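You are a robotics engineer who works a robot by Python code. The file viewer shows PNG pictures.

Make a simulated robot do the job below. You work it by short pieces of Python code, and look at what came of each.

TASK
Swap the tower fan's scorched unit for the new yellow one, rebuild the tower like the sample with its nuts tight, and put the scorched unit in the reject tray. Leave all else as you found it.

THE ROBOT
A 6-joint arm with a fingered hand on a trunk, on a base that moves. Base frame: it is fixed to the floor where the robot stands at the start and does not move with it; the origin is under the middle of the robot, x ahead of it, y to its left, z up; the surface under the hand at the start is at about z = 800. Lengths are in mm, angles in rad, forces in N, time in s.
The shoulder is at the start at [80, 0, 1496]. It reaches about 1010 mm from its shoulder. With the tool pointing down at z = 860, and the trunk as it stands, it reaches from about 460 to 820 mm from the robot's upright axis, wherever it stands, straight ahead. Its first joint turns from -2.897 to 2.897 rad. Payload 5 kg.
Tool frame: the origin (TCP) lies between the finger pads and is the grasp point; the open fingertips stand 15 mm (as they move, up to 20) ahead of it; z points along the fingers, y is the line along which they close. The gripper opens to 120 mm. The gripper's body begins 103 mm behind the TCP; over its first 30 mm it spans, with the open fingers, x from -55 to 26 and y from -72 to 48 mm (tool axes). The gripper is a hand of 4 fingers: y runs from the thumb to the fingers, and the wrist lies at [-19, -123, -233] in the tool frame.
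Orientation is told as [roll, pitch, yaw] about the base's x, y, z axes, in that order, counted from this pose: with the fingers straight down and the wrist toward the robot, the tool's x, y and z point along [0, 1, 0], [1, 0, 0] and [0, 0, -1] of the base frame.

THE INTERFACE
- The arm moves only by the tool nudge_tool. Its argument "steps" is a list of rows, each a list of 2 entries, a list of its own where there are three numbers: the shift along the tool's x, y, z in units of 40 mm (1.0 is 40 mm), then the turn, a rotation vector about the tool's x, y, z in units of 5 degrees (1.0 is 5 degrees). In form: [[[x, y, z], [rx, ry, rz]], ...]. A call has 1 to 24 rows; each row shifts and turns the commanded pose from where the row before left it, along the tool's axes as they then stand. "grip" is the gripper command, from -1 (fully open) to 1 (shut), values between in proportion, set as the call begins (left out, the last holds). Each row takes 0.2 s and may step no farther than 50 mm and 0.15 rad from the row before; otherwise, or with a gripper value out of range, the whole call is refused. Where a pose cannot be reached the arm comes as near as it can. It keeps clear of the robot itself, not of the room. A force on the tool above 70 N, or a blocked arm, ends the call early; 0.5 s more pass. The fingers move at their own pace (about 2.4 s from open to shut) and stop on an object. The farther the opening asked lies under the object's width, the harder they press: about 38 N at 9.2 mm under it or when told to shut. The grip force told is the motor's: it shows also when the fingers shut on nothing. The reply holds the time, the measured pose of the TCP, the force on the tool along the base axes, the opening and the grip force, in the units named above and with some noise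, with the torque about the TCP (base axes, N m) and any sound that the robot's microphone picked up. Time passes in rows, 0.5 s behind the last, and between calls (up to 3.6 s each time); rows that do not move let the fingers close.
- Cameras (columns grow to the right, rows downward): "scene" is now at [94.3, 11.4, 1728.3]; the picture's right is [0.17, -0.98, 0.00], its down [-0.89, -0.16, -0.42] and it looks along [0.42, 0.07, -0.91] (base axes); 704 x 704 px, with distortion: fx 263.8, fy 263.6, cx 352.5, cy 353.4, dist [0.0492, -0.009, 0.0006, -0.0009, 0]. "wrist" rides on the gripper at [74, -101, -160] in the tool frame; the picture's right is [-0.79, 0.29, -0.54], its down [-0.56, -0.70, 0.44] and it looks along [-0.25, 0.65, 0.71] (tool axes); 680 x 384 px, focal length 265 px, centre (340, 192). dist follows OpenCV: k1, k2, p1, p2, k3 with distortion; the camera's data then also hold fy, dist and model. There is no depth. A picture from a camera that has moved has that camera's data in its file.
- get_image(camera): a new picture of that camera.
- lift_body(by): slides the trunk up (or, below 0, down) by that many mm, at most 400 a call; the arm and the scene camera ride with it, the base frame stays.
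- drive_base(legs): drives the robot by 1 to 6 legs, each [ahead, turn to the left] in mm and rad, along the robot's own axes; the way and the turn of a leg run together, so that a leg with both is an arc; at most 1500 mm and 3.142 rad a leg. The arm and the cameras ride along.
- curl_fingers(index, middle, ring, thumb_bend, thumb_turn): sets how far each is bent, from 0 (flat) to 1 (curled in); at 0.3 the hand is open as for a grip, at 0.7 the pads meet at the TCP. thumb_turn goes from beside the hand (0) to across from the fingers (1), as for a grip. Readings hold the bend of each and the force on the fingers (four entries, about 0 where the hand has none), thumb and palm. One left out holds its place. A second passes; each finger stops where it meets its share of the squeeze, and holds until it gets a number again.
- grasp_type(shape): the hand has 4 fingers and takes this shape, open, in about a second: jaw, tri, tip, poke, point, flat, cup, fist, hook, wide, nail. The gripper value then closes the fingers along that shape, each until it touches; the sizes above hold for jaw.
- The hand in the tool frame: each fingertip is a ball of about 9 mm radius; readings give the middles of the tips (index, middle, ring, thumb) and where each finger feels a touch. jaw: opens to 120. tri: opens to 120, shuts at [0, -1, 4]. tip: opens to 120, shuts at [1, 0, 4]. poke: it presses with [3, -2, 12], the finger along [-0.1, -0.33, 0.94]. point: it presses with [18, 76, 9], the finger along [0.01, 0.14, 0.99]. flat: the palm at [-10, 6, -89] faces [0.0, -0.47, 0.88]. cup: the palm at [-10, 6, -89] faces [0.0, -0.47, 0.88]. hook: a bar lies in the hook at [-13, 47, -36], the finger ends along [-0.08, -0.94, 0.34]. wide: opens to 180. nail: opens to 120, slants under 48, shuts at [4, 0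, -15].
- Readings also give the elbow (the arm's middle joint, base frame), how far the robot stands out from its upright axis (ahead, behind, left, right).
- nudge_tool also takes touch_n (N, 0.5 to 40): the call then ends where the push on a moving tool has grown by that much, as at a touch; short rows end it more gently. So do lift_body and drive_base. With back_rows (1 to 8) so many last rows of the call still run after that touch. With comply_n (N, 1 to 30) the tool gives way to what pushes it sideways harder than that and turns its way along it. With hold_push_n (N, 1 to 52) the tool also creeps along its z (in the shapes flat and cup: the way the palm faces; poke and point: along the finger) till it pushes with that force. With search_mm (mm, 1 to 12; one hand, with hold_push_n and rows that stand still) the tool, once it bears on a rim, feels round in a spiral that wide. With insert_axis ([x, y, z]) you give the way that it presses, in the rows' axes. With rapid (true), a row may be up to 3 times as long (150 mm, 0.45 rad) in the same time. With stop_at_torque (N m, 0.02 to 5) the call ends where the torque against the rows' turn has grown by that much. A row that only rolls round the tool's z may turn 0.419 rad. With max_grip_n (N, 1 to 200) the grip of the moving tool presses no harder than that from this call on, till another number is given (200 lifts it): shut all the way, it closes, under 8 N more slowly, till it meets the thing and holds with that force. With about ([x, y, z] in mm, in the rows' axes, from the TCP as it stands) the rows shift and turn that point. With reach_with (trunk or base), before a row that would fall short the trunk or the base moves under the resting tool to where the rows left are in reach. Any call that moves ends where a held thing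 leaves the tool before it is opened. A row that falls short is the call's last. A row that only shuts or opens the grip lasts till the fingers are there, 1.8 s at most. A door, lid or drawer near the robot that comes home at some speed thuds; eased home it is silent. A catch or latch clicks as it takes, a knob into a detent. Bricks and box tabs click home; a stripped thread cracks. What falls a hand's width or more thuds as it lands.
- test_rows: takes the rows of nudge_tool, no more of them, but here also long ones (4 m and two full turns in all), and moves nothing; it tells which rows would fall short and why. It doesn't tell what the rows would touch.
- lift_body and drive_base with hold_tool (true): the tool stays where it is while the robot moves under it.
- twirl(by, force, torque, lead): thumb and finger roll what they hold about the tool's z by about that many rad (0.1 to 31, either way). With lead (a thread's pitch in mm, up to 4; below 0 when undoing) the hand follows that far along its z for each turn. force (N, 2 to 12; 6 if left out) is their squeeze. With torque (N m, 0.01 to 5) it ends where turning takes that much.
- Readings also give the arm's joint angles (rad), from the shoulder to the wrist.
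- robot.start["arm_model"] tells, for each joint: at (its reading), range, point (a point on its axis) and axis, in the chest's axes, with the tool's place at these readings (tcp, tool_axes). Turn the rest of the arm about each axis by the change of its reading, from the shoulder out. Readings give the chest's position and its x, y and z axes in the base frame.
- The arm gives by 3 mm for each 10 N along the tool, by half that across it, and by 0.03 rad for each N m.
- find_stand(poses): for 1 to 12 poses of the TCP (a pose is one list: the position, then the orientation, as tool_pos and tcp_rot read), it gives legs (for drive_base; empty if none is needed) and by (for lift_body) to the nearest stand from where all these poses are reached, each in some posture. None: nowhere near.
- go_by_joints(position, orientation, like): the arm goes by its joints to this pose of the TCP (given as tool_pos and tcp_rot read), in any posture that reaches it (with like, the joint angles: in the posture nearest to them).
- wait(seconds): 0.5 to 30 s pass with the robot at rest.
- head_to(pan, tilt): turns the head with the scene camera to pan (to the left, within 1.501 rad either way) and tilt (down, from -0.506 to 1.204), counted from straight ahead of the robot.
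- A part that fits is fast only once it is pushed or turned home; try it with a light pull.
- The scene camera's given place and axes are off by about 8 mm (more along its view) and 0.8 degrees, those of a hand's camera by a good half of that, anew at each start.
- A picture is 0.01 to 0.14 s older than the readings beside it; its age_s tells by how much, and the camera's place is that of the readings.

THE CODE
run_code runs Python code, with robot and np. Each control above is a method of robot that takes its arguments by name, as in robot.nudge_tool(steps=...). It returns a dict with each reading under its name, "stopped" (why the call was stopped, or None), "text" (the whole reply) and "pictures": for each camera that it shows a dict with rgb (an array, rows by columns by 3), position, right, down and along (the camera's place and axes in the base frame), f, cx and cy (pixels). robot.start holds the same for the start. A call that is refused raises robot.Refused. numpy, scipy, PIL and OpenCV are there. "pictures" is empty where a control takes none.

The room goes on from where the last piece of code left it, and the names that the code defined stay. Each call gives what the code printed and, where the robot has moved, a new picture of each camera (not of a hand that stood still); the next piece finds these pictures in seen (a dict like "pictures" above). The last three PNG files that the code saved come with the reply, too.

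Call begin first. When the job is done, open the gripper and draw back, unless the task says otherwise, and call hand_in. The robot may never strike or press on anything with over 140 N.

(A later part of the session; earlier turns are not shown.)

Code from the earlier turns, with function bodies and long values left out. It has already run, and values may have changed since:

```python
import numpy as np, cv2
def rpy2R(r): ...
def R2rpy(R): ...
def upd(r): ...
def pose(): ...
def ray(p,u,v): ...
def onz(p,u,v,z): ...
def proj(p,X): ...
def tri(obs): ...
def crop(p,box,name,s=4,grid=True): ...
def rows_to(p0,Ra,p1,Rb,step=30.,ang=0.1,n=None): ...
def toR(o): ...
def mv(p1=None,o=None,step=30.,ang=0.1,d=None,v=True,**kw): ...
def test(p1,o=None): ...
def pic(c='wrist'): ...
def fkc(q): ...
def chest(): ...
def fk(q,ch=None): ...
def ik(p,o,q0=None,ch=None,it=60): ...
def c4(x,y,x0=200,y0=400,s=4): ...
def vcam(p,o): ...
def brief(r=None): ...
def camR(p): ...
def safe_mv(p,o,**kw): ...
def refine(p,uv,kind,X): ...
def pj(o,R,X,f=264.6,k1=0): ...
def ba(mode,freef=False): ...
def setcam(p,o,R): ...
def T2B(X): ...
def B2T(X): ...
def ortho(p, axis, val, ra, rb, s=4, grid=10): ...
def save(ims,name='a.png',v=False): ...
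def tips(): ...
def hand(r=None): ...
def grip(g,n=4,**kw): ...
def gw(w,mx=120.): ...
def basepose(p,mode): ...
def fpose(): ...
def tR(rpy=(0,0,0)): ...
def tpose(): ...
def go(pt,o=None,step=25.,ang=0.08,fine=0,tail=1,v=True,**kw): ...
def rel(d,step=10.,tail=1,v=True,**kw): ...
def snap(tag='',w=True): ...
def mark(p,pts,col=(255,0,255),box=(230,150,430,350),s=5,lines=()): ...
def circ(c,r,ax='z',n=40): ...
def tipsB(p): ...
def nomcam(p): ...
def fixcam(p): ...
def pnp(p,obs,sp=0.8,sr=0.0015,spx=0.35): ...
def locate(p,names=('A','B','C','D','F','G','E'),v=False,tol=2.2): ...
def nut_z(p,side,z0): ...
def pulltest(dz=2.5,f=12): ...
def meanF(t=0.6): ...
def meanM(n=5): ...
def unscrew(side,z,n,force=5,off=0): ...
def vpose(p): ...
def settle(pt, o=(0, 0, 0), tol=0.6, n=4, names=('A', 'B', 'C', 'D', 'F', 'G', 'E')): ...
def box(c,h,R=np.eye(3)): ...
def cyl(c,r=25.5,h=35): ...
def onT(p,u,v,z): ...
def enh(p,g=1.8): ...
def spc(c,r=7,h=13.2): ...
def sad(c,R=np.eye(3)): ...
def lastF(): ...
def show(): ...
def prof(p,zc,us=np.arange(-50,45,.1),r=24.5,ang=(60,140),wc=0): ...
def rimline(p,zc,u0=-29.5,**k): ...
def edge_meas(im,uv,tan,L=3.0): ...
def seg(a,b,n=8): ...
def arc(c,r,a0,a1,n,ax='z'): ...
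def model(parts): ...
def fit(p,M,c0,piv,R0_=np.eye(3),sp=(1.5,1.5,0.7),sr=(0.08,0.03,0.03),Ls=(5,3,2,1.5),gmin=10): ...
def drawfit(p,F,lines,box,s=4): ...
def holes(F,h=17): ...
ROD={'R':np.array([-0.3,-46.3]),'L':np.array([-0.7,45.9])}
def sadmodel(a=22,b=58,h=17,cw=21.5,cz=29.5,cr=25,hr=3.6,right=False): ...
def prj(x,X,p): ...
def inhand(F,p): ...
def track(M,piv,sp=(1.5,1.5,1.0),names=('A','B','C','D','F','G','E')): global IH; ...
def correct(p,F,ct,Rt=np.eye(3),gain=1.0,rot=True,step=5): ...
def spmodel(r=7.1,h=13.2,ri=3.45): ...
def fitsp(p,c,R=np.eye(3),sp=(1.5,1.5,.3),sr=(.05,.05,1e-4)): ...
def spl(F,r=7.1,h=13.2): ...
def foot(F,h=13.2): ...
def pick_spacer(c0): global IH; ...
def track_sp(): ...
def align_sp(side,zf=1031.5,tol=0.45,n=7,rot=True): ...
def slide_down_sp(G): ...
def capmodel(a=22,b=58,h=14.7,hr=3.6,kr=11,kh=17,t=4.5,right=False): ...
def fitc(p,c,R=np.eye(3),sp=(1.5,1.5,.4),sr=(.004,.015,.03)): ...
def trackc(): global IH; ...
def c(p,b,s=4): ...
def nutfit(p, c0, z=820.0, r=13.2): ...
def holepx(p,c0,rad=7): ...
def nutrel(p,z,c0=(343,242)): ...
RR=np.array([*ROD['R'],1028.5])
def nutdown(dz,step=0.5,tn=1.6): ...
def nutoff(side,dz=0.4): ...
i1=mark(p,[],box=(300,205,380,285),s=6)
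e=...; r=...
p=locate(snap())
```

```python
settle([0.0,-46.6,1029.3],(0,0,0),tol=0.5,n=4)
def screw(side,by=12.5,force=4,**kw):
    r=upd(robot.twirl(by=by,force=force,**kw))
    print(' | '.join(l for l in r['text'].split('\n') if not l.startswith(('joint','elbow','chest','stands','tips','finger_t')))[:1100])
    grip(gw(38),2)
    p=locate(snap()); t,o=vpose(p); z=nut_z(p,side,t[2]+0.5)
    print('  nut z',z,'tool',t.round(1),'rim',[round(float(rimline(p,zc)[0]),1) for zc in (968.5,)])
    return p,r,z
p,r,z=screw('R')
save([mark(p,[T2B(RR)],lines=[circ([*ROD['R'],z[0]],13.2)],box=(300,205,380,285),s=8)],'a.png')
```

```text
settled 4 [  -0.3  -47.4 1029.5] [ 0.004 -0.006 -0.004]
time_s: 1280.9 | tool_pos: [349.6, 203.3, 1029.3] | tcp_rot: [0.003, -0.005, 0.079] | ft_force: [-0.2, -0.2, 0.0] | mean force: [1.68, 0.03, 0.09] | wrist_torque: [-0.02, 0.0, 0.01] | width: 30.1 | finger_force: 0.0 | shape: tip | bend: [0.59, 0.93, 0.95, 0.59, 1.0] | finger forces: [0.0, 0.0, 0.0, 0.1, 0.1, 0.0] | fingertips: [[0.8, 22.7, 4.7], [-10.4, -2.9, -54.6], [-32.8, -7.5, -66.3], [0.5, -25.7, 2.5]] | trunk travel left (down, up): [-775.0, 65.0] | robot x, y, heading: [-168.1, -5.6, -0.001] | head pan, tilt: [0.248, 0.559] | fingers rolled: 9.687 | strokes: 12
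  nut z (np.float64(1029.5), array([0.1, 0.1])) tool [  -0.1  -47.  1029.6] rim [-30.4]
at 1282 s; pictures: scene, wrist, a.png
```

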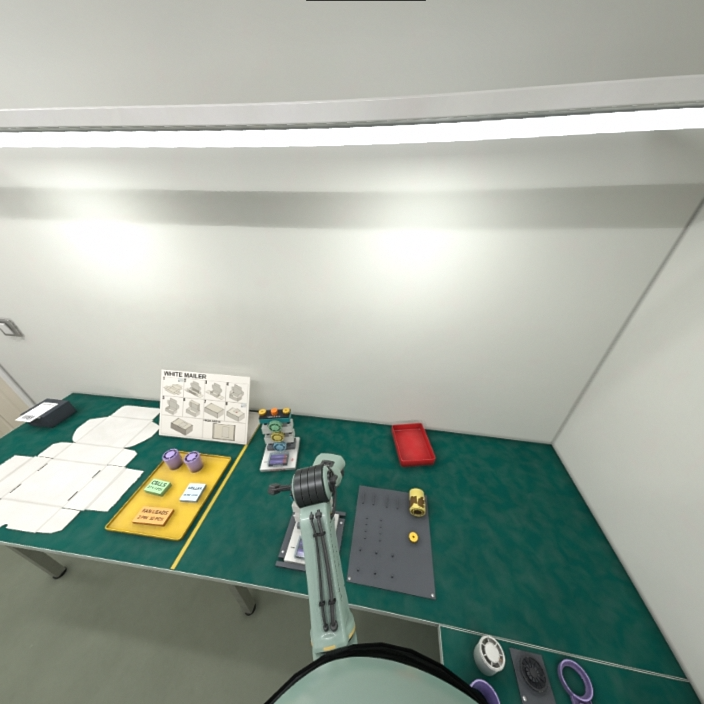

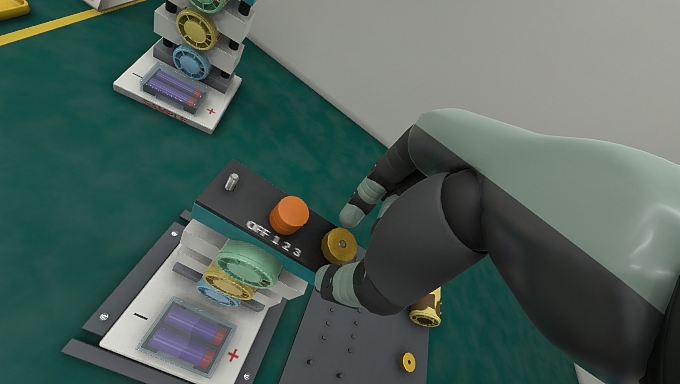

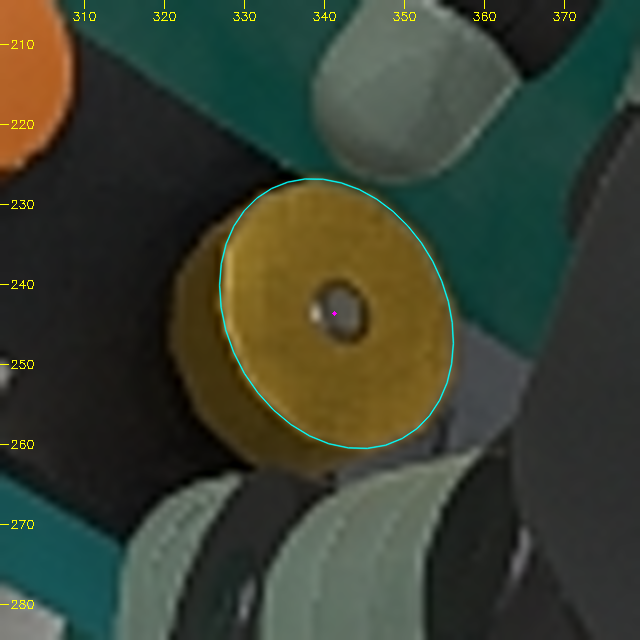

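```python
settle([0.8,-46.6,1028.3],(0,0,0),tol=0.5,n=4)
p,r,z=screw('R'); i1=mark(p,[],box=(300,205,380,285),s=6)
if not r['stopped'] and z[0]>1027.3:
    settle([0.8,-46.6,1027.3],(0,0,0),tol=0.5,n=4)
    p,r,z=screw('R')
save([i1,mark(p,[],box=(300,205,380,285),s=6)],'a.png')
```

```text
settled 2 [   0.9  -47.  1028.3] [-0.002 -0.003 -0.002]
time_s: 1310.1 | tool_pos: [352.6, 204.7, 1027.5] | tcp_rot: [-0.002, -0.004, 0.078] | ft_force: [0.5, 0.6, 0.5] | mean force: [-0.03, 0.36, 0.13] | wrist_torque: [-0.02, 0.01, -0.04] | width: 28.4 | finger_force: 0.1 | shape: tip | bend: [0.59, 0.93, 0.95, 0.6, 1.0] | finger forces: [0.1, 0.0, 0.0, 0.0, 0.0, 0.0] | fingertips: [[1.4, 25.8, 5.4], [-10.4, -2.3, -56.1], [-32.9, -8.1, -64.6], [0.1, -26.0, 4.2]] | trunk travel left (down, up): [-775.0, 65.0] | robot x, y, heading: [-168.1, -5.6, -0.001] | head pan, tilt: [0.248, 0.559] | fingers rolled: 8.465 | strokes: 12 | stopped: it turns too hard, or the strokes slip, at about 0.07 N m
  nut z (np.float64(1027.5), array([0. , 0.1])) tool [   1.   -46.4 1028.1] rim [-30.7]
at 1316 s; pictures: scene, wrist, a.png
```

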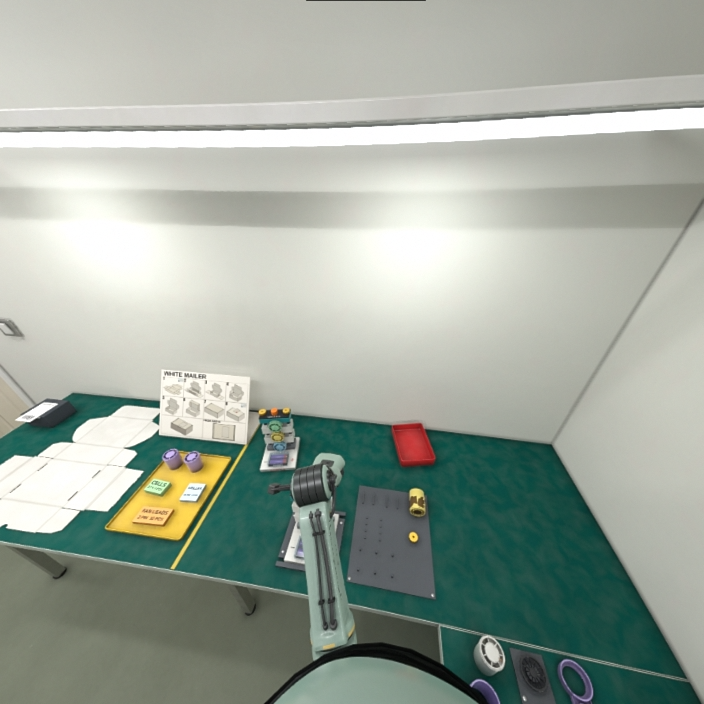

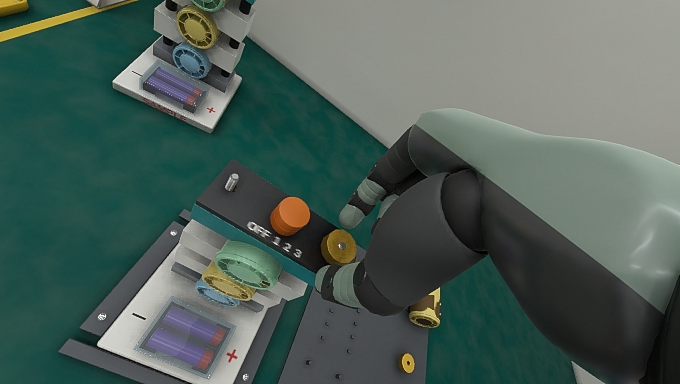

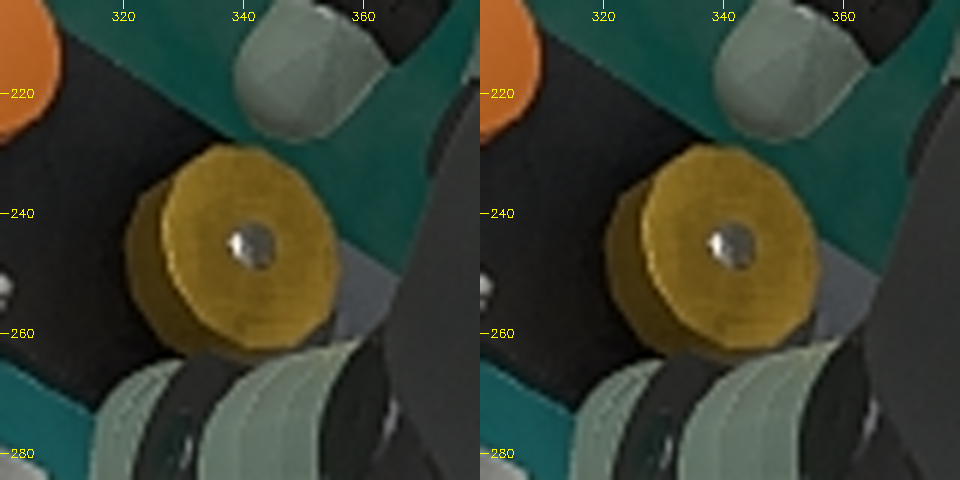

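```python
grip(gw(44),2)
rel([0,0,52],step=10,v=False)
go([10,-200,1080],[0,0,0],v=False)
go([14,-320.5,960],[0,0,0],v=False)
go([14,-320.5,860],[0,0,0])
p=snap()
uv=pj(T2B([13,-320.5,820]),p['position'],camR(p)) if False else None
save([mark(p,[T2B([14,-320.5,820])],lines=[circ([14,-320.5,820],13.2)],box=(280,215,360,295),s=8)],'a.png')
h=holepx(p,(319,256),6); N=onT(p,h[0],h[1],820); print(h,N)
```

```text
T [  14.9 -322.6  861.7] [-0.003  0.004  0.002] F [-0.2 -0.7 -0.7] M [0.0, -0.02, -0.02] w 41.5 ff 0.1 t 1324.0 stop 
[314.59947094 258.49239477] [  12.90403856 -320.96437626  820.        ]
at 1324 s; pictures: scene, wrist, a.png
```

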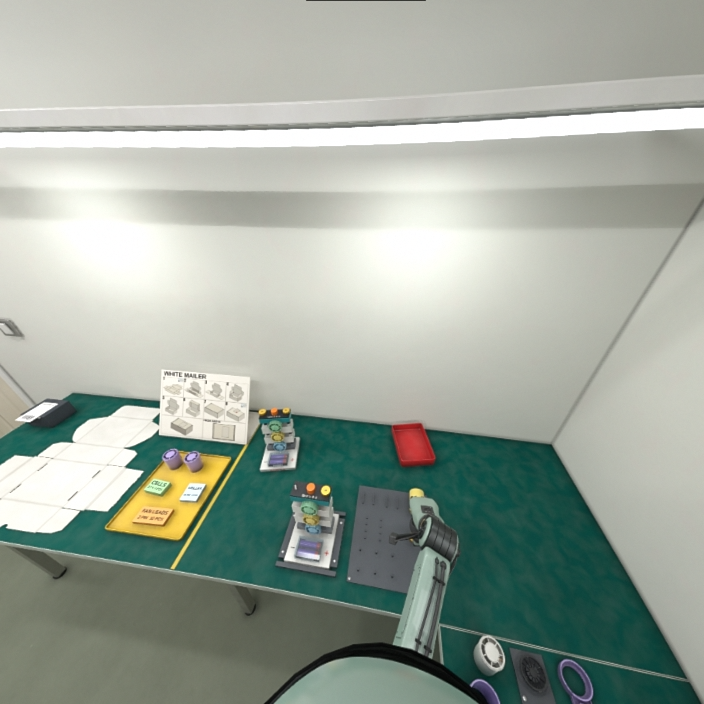

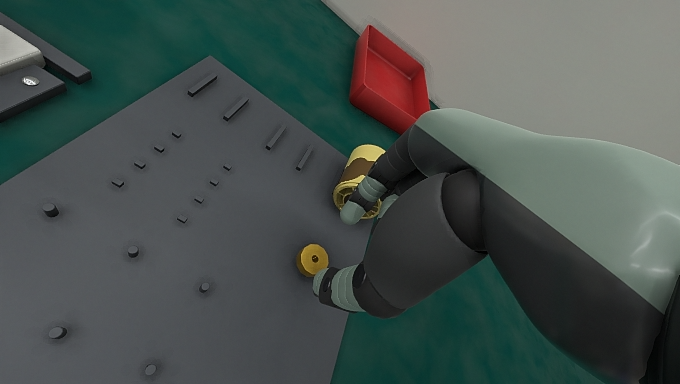

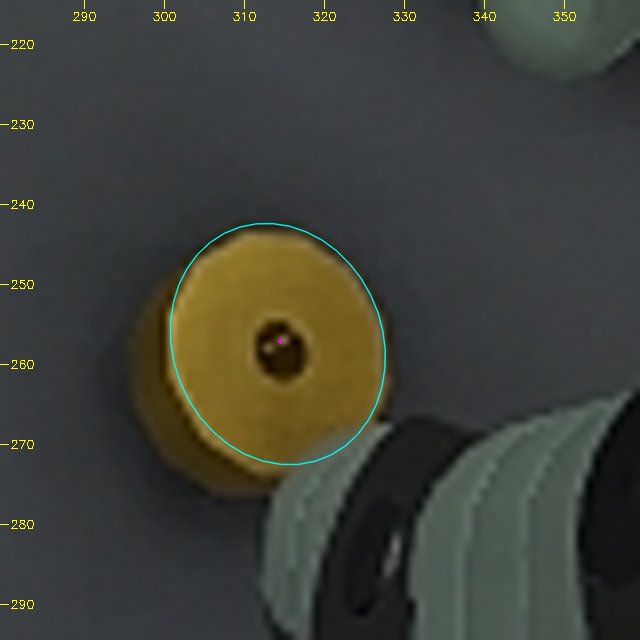

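```python
go([N[0]+1,N[1],835],[0,0,0],step=8,v=False)
go([N[0]+1,N[1],820.5],[0,0,0],step=3,touch_n=3)
p=snap()
for k in range(5):
    h,n,d=nutrel(p,820); print(h.round(1),n.round(1),d.round(2))
    e=np.array([d[0]+0.5,d[1]-0.2,0])
    if abs(e[1])<0.45 and abs(e[0])<1.0: break
    rel(e*np.array([0.6,0.8,0]),step=1.0,tail=2,v=False)
    p=snap()
i0=mark(p,[T2B(n)],lines=[circ(n,13.2)],box=(300,195,390,295),s=5)
assert abs(e[1])<0.8 and abs(e[0])<1.6
grip(1,12,max_grip_n=4); hand()
rel([0,0,24],step=4)
hand()
p=snap(); t,o=vpose(p); print(nutrel(p,t[2]-0.5),o); n=nutrel(p,t[2]-0.5)[1]
i2=mark(p,[T2B(n)],lines=[circ(n,13.2),circ(n-[0,0,10],13.2)],box=(300,195,390,295),s=5)
save([i0,i2],'a.png')
```

```text
T [  11.9 -321.2  820.1] [-0.003  0.002  0.001] F [-0.3 -0.2  1.1] M [0.01, -0.1, 0.01] w 41.9 ff 0.1 t 1327.0 stop 
[343.8 240.9] [  12.9 -320.7  820. ] [2.25 0.01 0.21]
[342.8 243.7] [  12.6 -320.8  820. ] [-0.3   0.07  0.17]
tip w 19.4 ff 3.6 bend [0.61, 0.98, 1.0, 0.65, 1.0] tips [[0.4, 21.1, 5.0], [-12.3, -3.2, -65.3], [-32.7, -7.1, -74.0], [0.5, -19.5, 3.9]] forces [6.1, 0.0, 0.0, 0.0, 4.7, 0.0]
T [  13.2 -320.   843. ] [-0.002  0.004  0.002] F [ 0.6 -0.5 -0.7] M [0.01, -0.01, -0.03] w 19.6 ff 4.3 t 1333.8 stop 
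tip w 19.6 ff 4.3 bend [0.61, 0.98, 1.0, 0.65, 1.0] tips [[0.4, 21.1, 5.0], [-12.3, -3.2, -65.3], [-32.7, -7.1, -74.0], [0.5, -19.5, 3.9]] forces [4.6, 0.1, 0.1, 0.1, 4.6, 0.1]
(array([343.33355114, 241.93048944]), array([  14.49319681, -320.30311798,  842.73167373]), array([ 1.73274068, -0.22319465, -0.5       ])) [-0.00196488  0.00408947  0.00183464]
at 1334 s; pictures: scene, wrist, a.png
```

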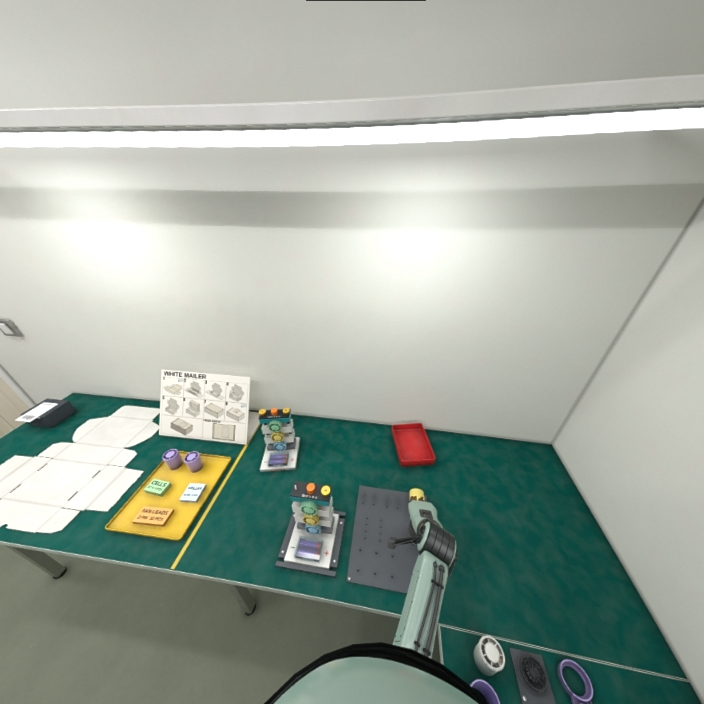

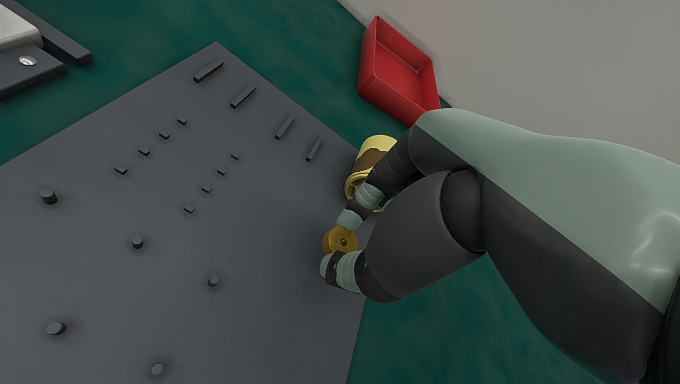

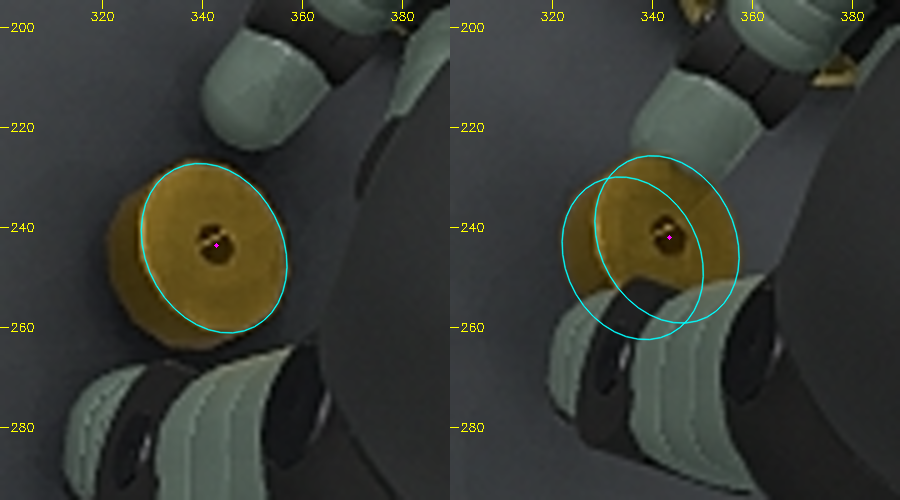

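```python
def holepx(p,c0,rad=7):
    g=p['rgb'].astype(np.float32); Y=g[...,0]+g[...,1]
    u0,v0=c0; x0,y0=int(u0)-12,int(v0)-12
    sub=cv2.resize(Y[y0:y0+25,x0:x0+25],None,fx=8,fy=8,interpolation=cv2.INTER_CUBIC)
    us,vs=np.meshgrid((np.arange(200)+0.5)/8-0.5+x0,(np.arange(200)+0.5)/8-0.5+y0)
    for _ in range(3):
        m=((us-u0)**2+(vs-v0)**2)<rad**2
        hi=np.percentile(sub[m],70); lo=np.percentile(sub[m],5)
        mk=((sub<(hi+lo)/2)&m)
        pts=np.c_[us[mk],vs[mk]].astype(np.float32)
        hull=cv2.convexHull(pts); M=cv2.moments(hull); u0,v0=M['m10']/M['m00'],M['m01']/M['m00']
    return np.array([u0,v0])
print(holepx(p,(343,242)))
go([13,-320,1000],[0,0,0],v=False)
go([10,-200,1085],[0,0,0],v=False)
go([-1,46,1085],[0,0,0],v=False)
go([-1,46,1075],[0,0,0])
p=locate(snap(),v=True); hand()
RL=np.array([*ROD['L'],1028.5])
save([mark(p,[T2B(RL),T2B(RL-[0,0,16.5])],lines=[circ(RL,2.5)],box=(280,200,380,300),s=9)],'a.png')
p,t,e,h=nutoff('L',1.1)
```

```text
[343.22438749 241.74796905]
T [  -1.6   46.4 1074.3] [-0.006  0.    -0.005] F [ 0.5  0.3 -0.5] M [0.01, 0.01, 0.02] w 19.4 ff 4.2 t 1341.2 stop 
locate ['C', 'D', 'G'] [-0.09  0.58 -0.11] [ 0.8  0.2 -0.2] [[-0.2, -0.1], [0.0, -0.0], [0.0, 0.1]]
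tip w 19.4 ff 4.3 bend [0.61, 0.98, 1.0, 0.65, 1.0] tips [[0.4, 21.1, 5.0], [-12.3, -3.2, -65.3], [-32.7, -7.1, -74.0], [0.2, -18.6, 4.1]] forces [4.3, 0.0, 0.1, 0.0, 4.2, 0.1]
  t [  -2.6   47.3 1074.3] h [343.1 241.6] off [-0.98  2.19] w
at 1342 s; pictures: scene, wrist, a.png
```

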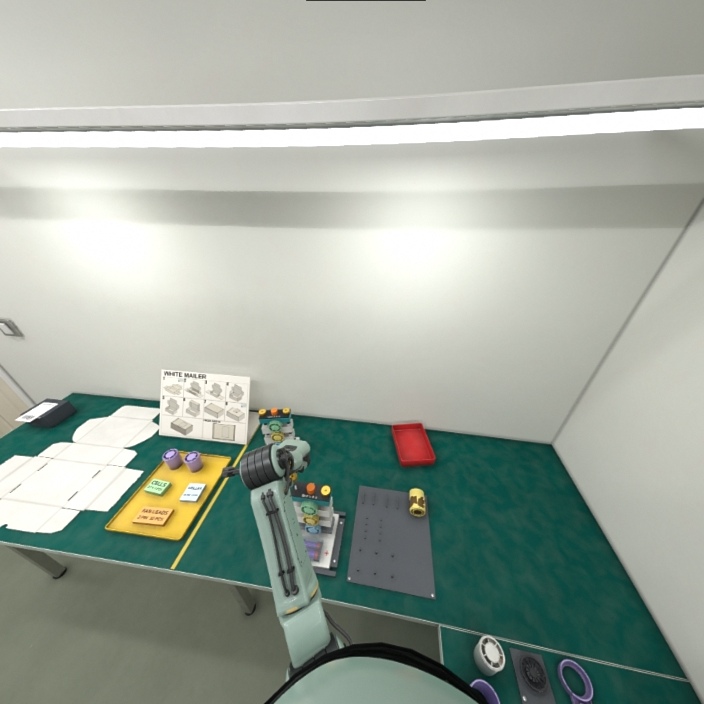

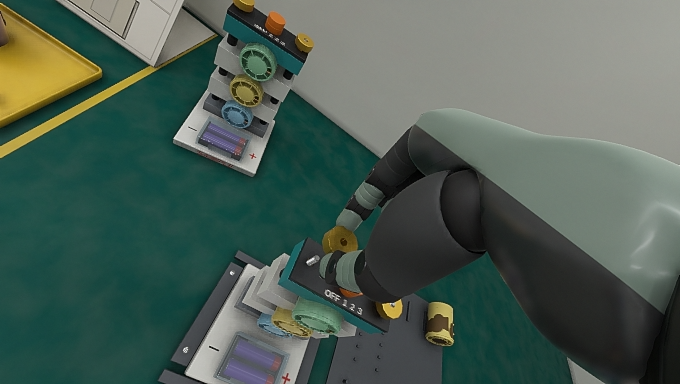

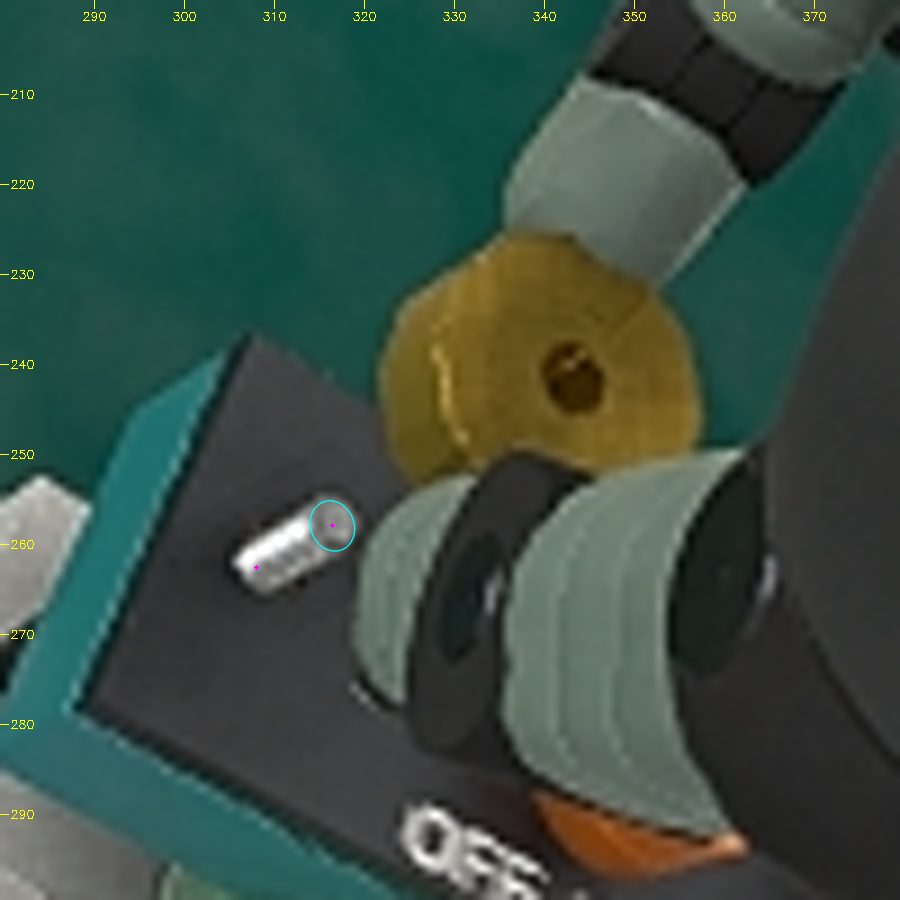

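```python
rel([0.8,-2.0,-22],step=5,v=False)
p,t,e,h=nutoff('L',1.1)
rel([-(e[0]-0.2),-(e[1]+0.3),1044-t[2]],step=1.5,tail=2,v=False)
p,t,e,h=nutoff('L',1.1)
for k in range(5):
    ee=e-[0.1,-0.3]
    if np.abs(ee).max()<0.35: break
    rel([-ee[0]*0.6,-ee[1]*0.6,0],step=0.4,tail=2,v=False)
    p,t,e,h=nutoff('L',1.1)
r=rel([0,0,-4.5],step=0.4,touch_n=1.8,tail=0); print(meanF())
p,t,e,h=nutoff('L',1.1)
save([mark(p,[],box=(300,205,380,285),s=8)],'a.png')
```

```text
t [  -1.5   46.6 1052.8] h [342.2 244.1] off [-2.26  1.55] w 
  t [   1.9   44.8 1044.1] h [342.2 244.1] off [ 1.05 -0.27] w 
  t [   0.8   44.8 1044. ] h [342.7 243.6] off [ 0.63 -0.52] w 
  t [   0.9   44.9 1043.9] h [342.7 243.6] off [ 0.75 -0.48] w 
  t [   0.9   44.9 1043.9] h [341.7 244.7] off [-0.56  0.05] w 
  t [   1.3   43.7 1043.4] h [341.7 244.5] off [ 0.02 -1.04] w 
  t [   1.3   43.8 1043.4] h [341.7 244.5] off [-0.01 -0.94] w 
T [   2.3   44.3 1043.2] [-0.004 -0.001 -0.005] F [ 0.1 -0.   0.4] M [0.02, 0.01, 0.01] w 17.7 ff 3.3 t 1355.4 stop stopped in row 8: the force on the tool changed by
[-0.34804334  0.03828622  0.77      ]
  t [   1.4   45.2 1042.2] h [341.8 245.3] off [-0.44  0.14] w
at 1357 s; pictures: scene, wrist, a.png
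```

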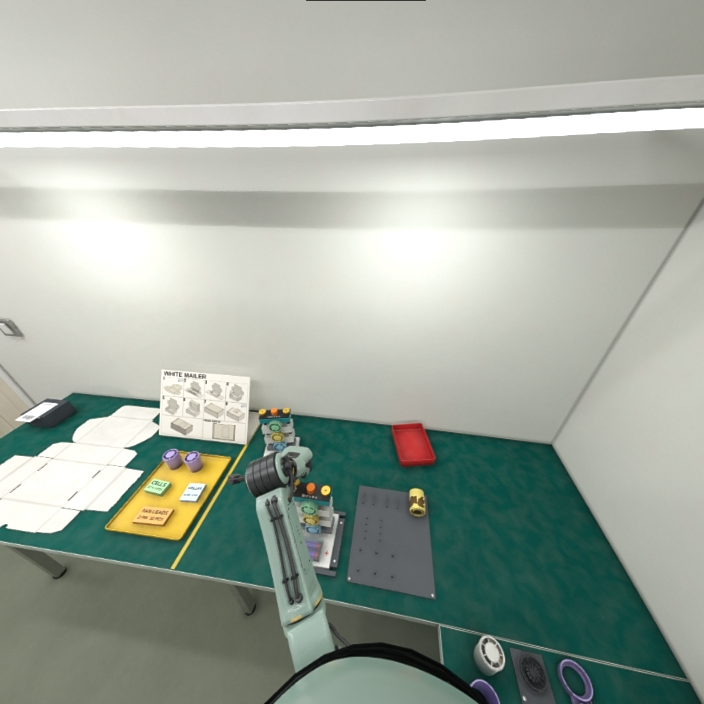

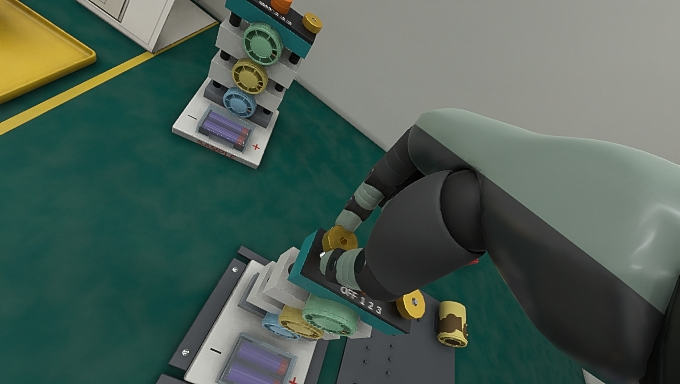

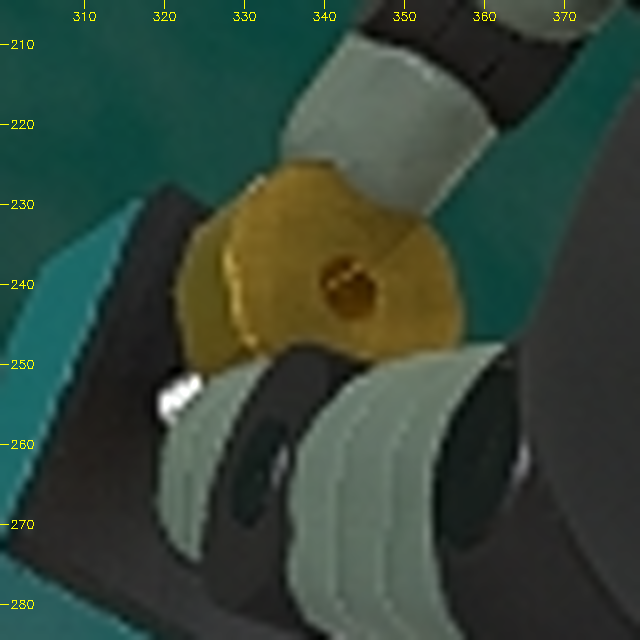

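```python
def nutoff(side,dz=0.4,c0=(343,241)):
    p=locate(snap()); t,o=vpose(p); h=holepx(p,c0,5.3); n=onT(p,h[0],h[1],t[2]+dz)
    e=n[:2]-np.array(ROD[side]); 
    print('  t',t.round(1),'h',h.round(1),'off',e.round(2))
    return p,t,e,h
rel([0,0,2.5],step=0.6,tail=2)
p,t,e,h=nutoff('L',1.3); hand()
for k in range(6):
    ee=e-[0.1,-0.3]
    if np.abs(ee).max()<0.35: break
    rel([-ee[0]*0.65,-ee[1]*0.65,0],step=0.5,tail=2,v=False)
    p,t,e,h=nutoff('L',1.3)
n=onT(p,h[0],h[1],t[2]+1.3)
save([mark(p,[T2B(n),T2B(RL),T2B(RL-[0,0,16.5])],lines=[circ(n,13.2),circ(n-[0,0,10],13.2)],box=(300,205,380,285),s=10)],'a.png')
```

```text
T [   2.5   43.8 1044.6] [-0.004  0.    -0.004] F [ 0.3 -0.1 -0.3] M [-0.02, 0.0, 0.04] w 16.2 ff 4.5 t 1358.1 stop 
  t [   1.9   44.5 1044.4] h [342.6 241.3] off [ 3.28 -0.05]
tip w 16.2 ff 4.0 bend [0.62, 0.98, 1.0, 0.66, 1.0] tips [[1.7, 20.2, 5.4], [-12.3, -3.2, -65.3], [-32.7, -7.1, -74.0], [-0.4, -16.3, 3.8]] forces [3.8, 0.0, 0.0, 0.0, 3.9, 0.0]
  t [  -1.3   44.9 1044.5] h [342.6 241.2] off [0.17 0.37]
  t [  -1.3   44.9 1044.5] h [342.7 240.9] off [0.48 0.33]
  t [  -1.    43.9 1044.4] h [342.6 240.9] off [ 0.66 -0.54]
  t [  -1.    43.9 1044.4] h [342.  240.8] off [ 0.47 -0.06]
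  t [  -1.4   43.9 1044.1] h [342.6 241.4] off [-0.1 -0.7]
  t [  -1.5   43.8 1044.1] h [341.9 241. ] off [-0.19 -0.1 ]
at 1367 s; pictures: scene, wrist, a.png
```

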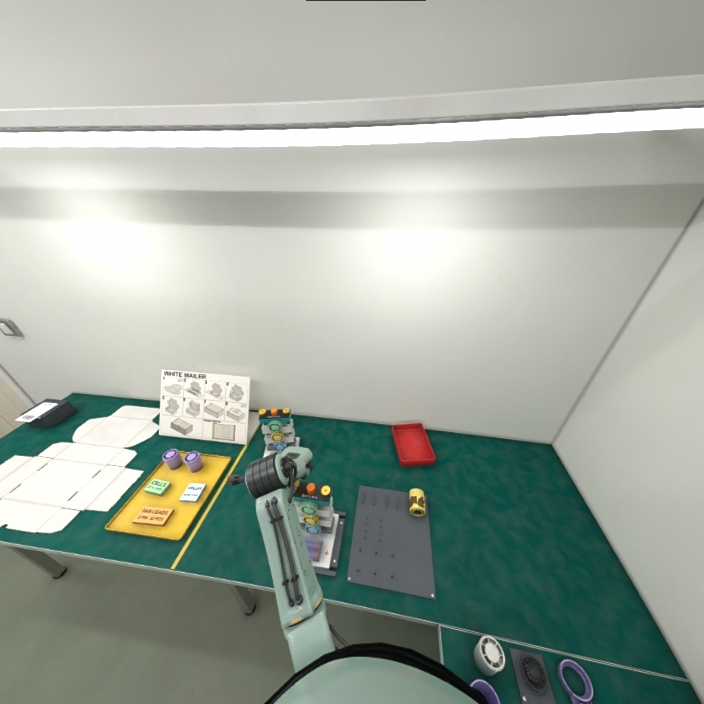

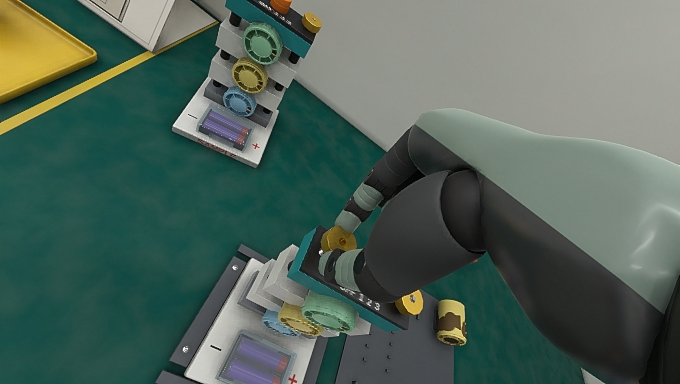

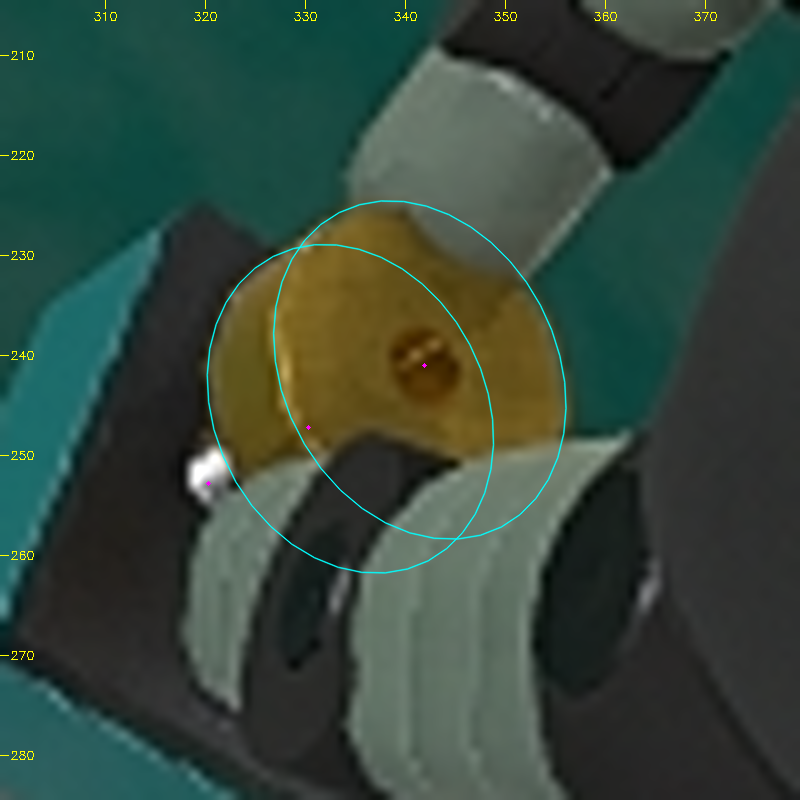

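```python
r=rel([0,-0.2,-5],step=0.4,touch_n=1.8,tail=0); print(meanF())
p,t,e,h=nutoff('L',1.3); hand()
save([mark(p,[],box=(300,205,380,285),s=8)],'a.png')
```

```text
T [  -0.    43.2 1043.1] [-0.003 -0.003 -0.004] F [-0.1 -0.5  1.4] M [0.0, 0.02, -0.03] w 16.7 ff 3.8 t 1369.6 stop stopped in row 10: the force on the tool changed b
[ 0.66052124 -0.14391559  0.71      ]
  t [  -1.5   43.9 1042.4] h [342.7 241.3] off [-0.09 -0.67]
tip w 16.4 ff 4.2 bend [0.62, 0.98, 1.0, 0.65, 1.0] tips [[2.4, 18.1, 4.3], [-12.3, -3.2, -65.3], [-32.7, -7.1, -74.0], [0.0, -17.8, 3.9]] forces [4.0, 0.0, 0.1, 0.0, 3.5, 0.0]
at 1371 s; pictures: scene, wrist, a.png
```

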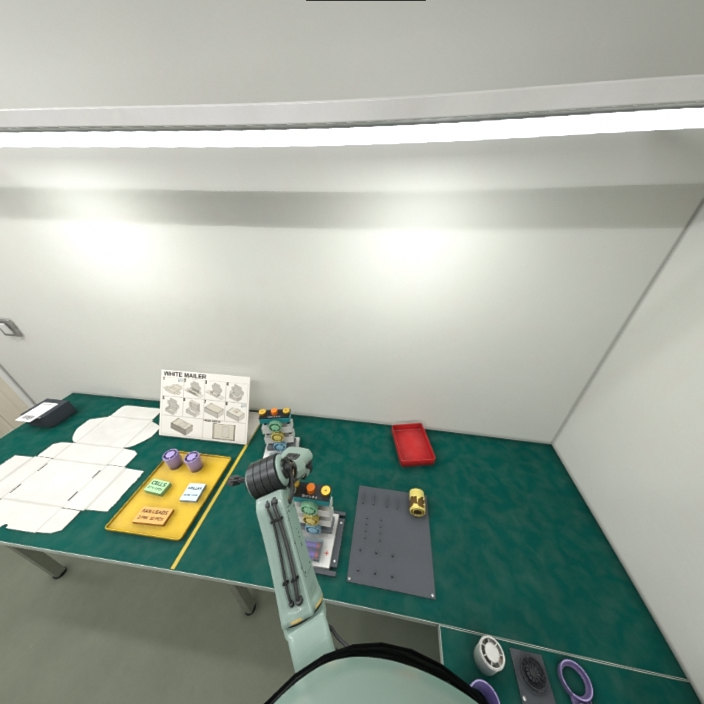

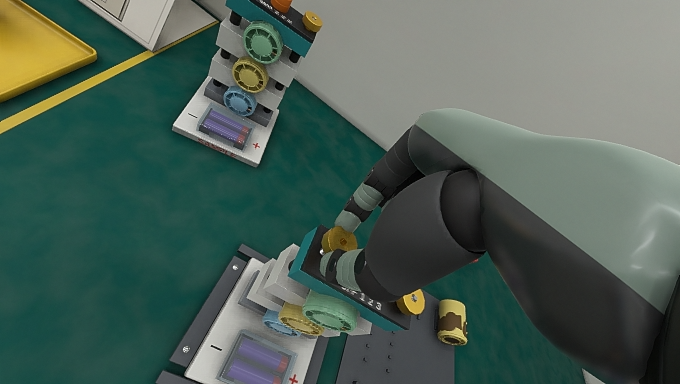

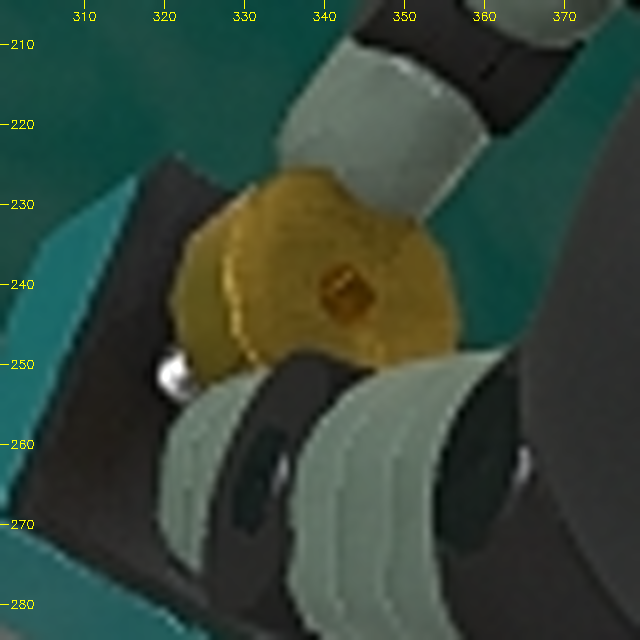

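```python
rel([0.6,0.7,0.3],step=0.3,tail=2); print(meanF())
p,t,e,h=nutoff('L',1.3)
r=rel([0,0,-3],step=0.4,touch_n=1.8,tail=0); print(meanF())
p,t,e,h=nutoff('L',1.3); hand()
save([mark(p,[],box=(300,205,380,285),s=8)],'a.png')
```

```text
T [  -0.2   43.8 1043.1] [-0.004 -0.001 -0.006] F [ 0.3 -0.2 -0.3] M [0.03, 0.01, 0.01] w 17.3 ff 3.6 t 1371.9 stop 
[ 0.40431672 -0.33380831 -0.31      ]
  t [  -1.8   44.9 1043.3] h [342.4 241.5] off [-0.61  0.44]
T [   0.8   44.5 1040.1] [-0.004 -0.003 -0.005] F [ 0.   0.1 -0.3] M [0.01, 0.01, -0.02] w 15.7 ff 3.6 t 1374.8 stop 
[ 0.47765271  0.32240951 -0.07      ]
  t [  -1.2   45.3 1038.6] h [343.3 240.9] off [0.85 0.27]
tip w 15.7 ff 4.1 bend [0.63, 0.98, 1.0, 0.65, 1.0] tips [[1.4, 17.7, 4.7], [-12.3, -3.2, -65.3], [-32.7, -7.1, -74.0], [0.0, -16.4, 2.9]] forces [3.4, 0.0, 0.0, 0.0, 3.0, 0.0]
at 1376 s; pictures: scene, wrist, a.png
```

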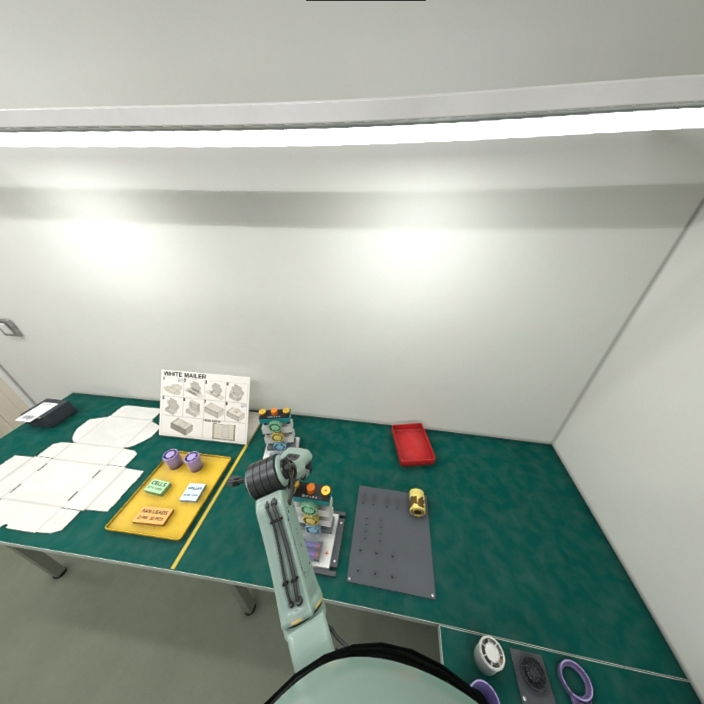

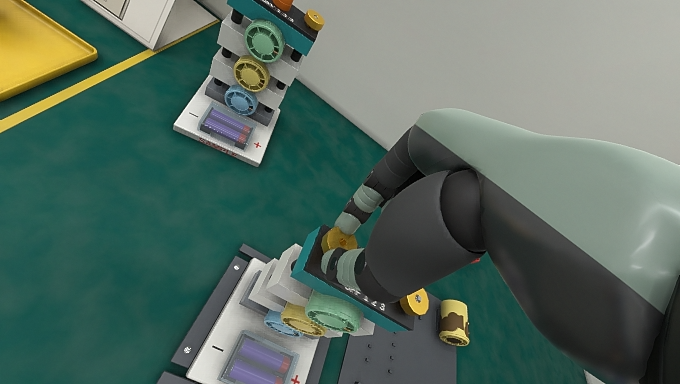

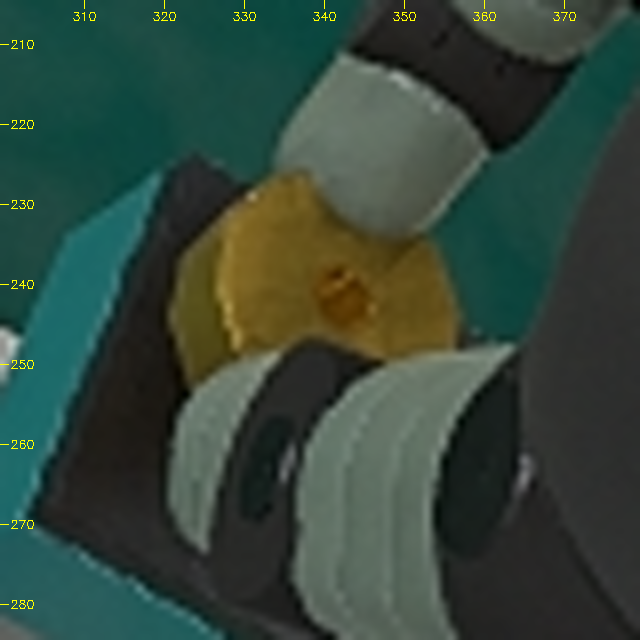

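```python
r=rel([0,0,-9],step=0.6,touch_n=2.2,tail=0); print(meanF())
p,t,e,h=nutoff('L',1.3); i1=mark(p,[],box=(300,205,380,285),s=6)
if t[2]<1034:
    grip(gw(38),6); show()
    p=locate(snap()); print(vpose(p)); print(nut_z(p,'L',1030))
save([i1,mark(p,[],box=(300,205,380,285),s=6)],'a.png')
```

```text
T [   0.2   43.7 1031.1] [-0.005 -0.003 -0.005] F [ 1.4 -0.2  0.2] M [0.02, -0.04, 0.0] w 15.9 ff 3.4 t 1379.1 stop 
[ 1.71277799  0.21211209 -0.21      ]
  t [  -1.3   44.8 1030.2] h [342.2 241.5] off [-0.32  0.53]
T [  -0.5   43.9 1030.9] [-0.004 -0.001 -0.004] F [ 0.2 -0.2  0. ] M [-0.01, 0.01, 0.03] w 40.0 ff 0.0 t 1382.6 stop 
(array([  -1.69888097,   44.9127012 , 1030.25843925]), array([-0.00395836, -0.00026715, -0.00435113]))
(np.float64(1031.1), array([-0., -0.]))
at 1383 s; pictures: scene, wrist, a.png
```

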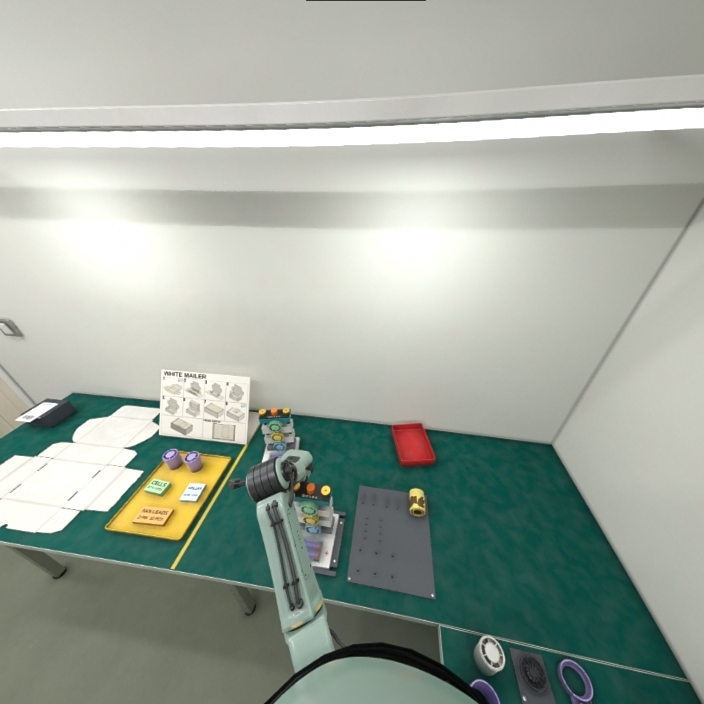

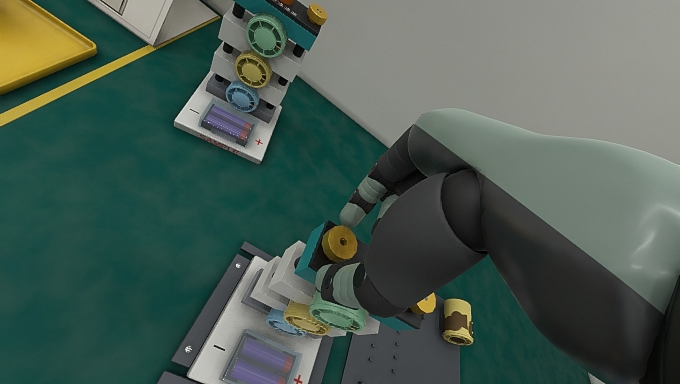

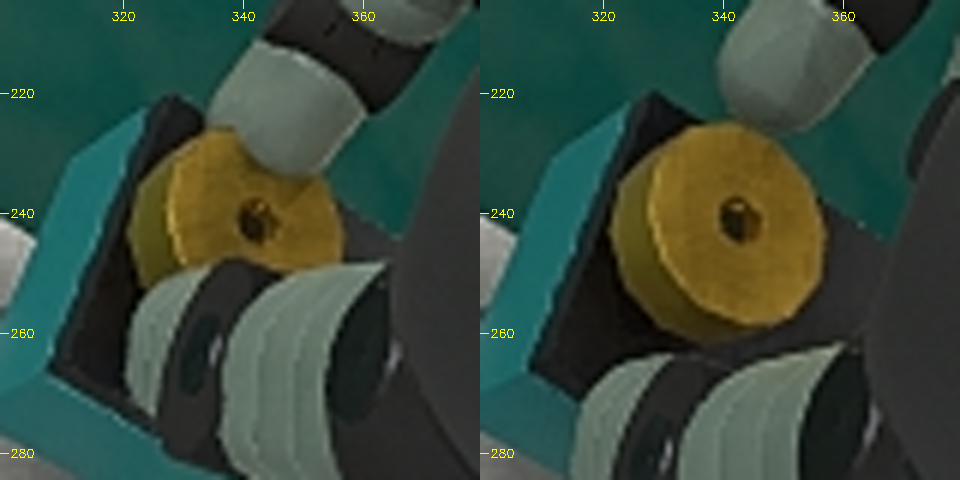

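```python
settle([0.2,45.5,1029.5],(0,0,0),tol=0.5,n=4)
p,r,z=screw('L'); i1=mark(p,[],box=(300,205,380,285),s=6)
if not r['stopped'] and z[0]<1030.4:
    settle([0.2,45.5,1028.3],(0,0,0),tol=0.5,n=4)
    p,r,z=screw('L')
save([i1,mark(p,[],box=(300,205,380,285),s=6)],'a.png')
```

```text
settled 1 [   0.2   45.1 1029.7] [0.003 0.001 0.003]
time_s: 1410.8 | tool_pos: [344.7, 296.4, 1029.5] | tcp_rot: [0.002, -0.001, 0.084] | ft_force: [0.2, 0.6, 0.2] | mean force: [0.03, -0.2, 0.05] | wrist_torque: [0.01, 0.0, -0.01] | width: 32.6 | finger_force: 0.0 | shape: tip | bend: [0.59, 0.93, 0.95, 0.6, 1.0] | finger forces: [0.0, 0.0, 0.0, 0.0, 0.1, 0.0] | fingertips: [[0.7, 24.8, 4.8], [-10.9, -3.7, -55.8], [-33.6, -7.7, -66.2], [0.0, -25.1, 2.9]] | trunk travel left (down, up): [-775.0, 65.0] | robot x, y, heading: [-168.1, -5.6, -0.001] | head pan, tilt: [0.248, 0.559] | fingers rolled: 8.674 | strokes: 12
  nut z (np.float64(1030.0), array([0. , 0.1])) tool [   0.2   45.  1029.7] rim [-26.2]
settled 1 [   0.3   45.2 1028.5] [0.002 0.    0.002]
time_s: 1439.5 | tool_pos: [343.0, 295.4, 1028.5] | tcp_rot: [0.002, -0.001, 0.084] | ft_force: [0.8, -0.4, 0.9] | mean force: [1.38, 0.05, 0.31] | wrist_torque: [-0.06, 0.0, 0.02] | width: 27.0 | finger_force: 0.0 | shape: tip | bend: [0.59, 0.93, 0.95, 0.6, 1.0] | finger forces: [0.1, 0.0, 0.0, 0.0, 0.1, 0.1] | fingertips: [[1.2, 24.2, 4.9], [-11.1, -3.0, -55.6], [-33.7, -8.0, -65.2], [-0.1, -25.1, 3.2]] | trunk travel left (down, up): [-775.0, 65.0] | robot x, y, heading: [-168.1, -5.6, -0.001] | head pan, tilt: [0.248, 0.559] | fingers rolled: 8.831 | strokes: 12
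  nut z (np.float64(1028.1), array([0.1, 0.1])) tool [   0.1   45.  1028.2] rim [-26.4]
at 1441 s; pictures: scene, wrist, a.png
```

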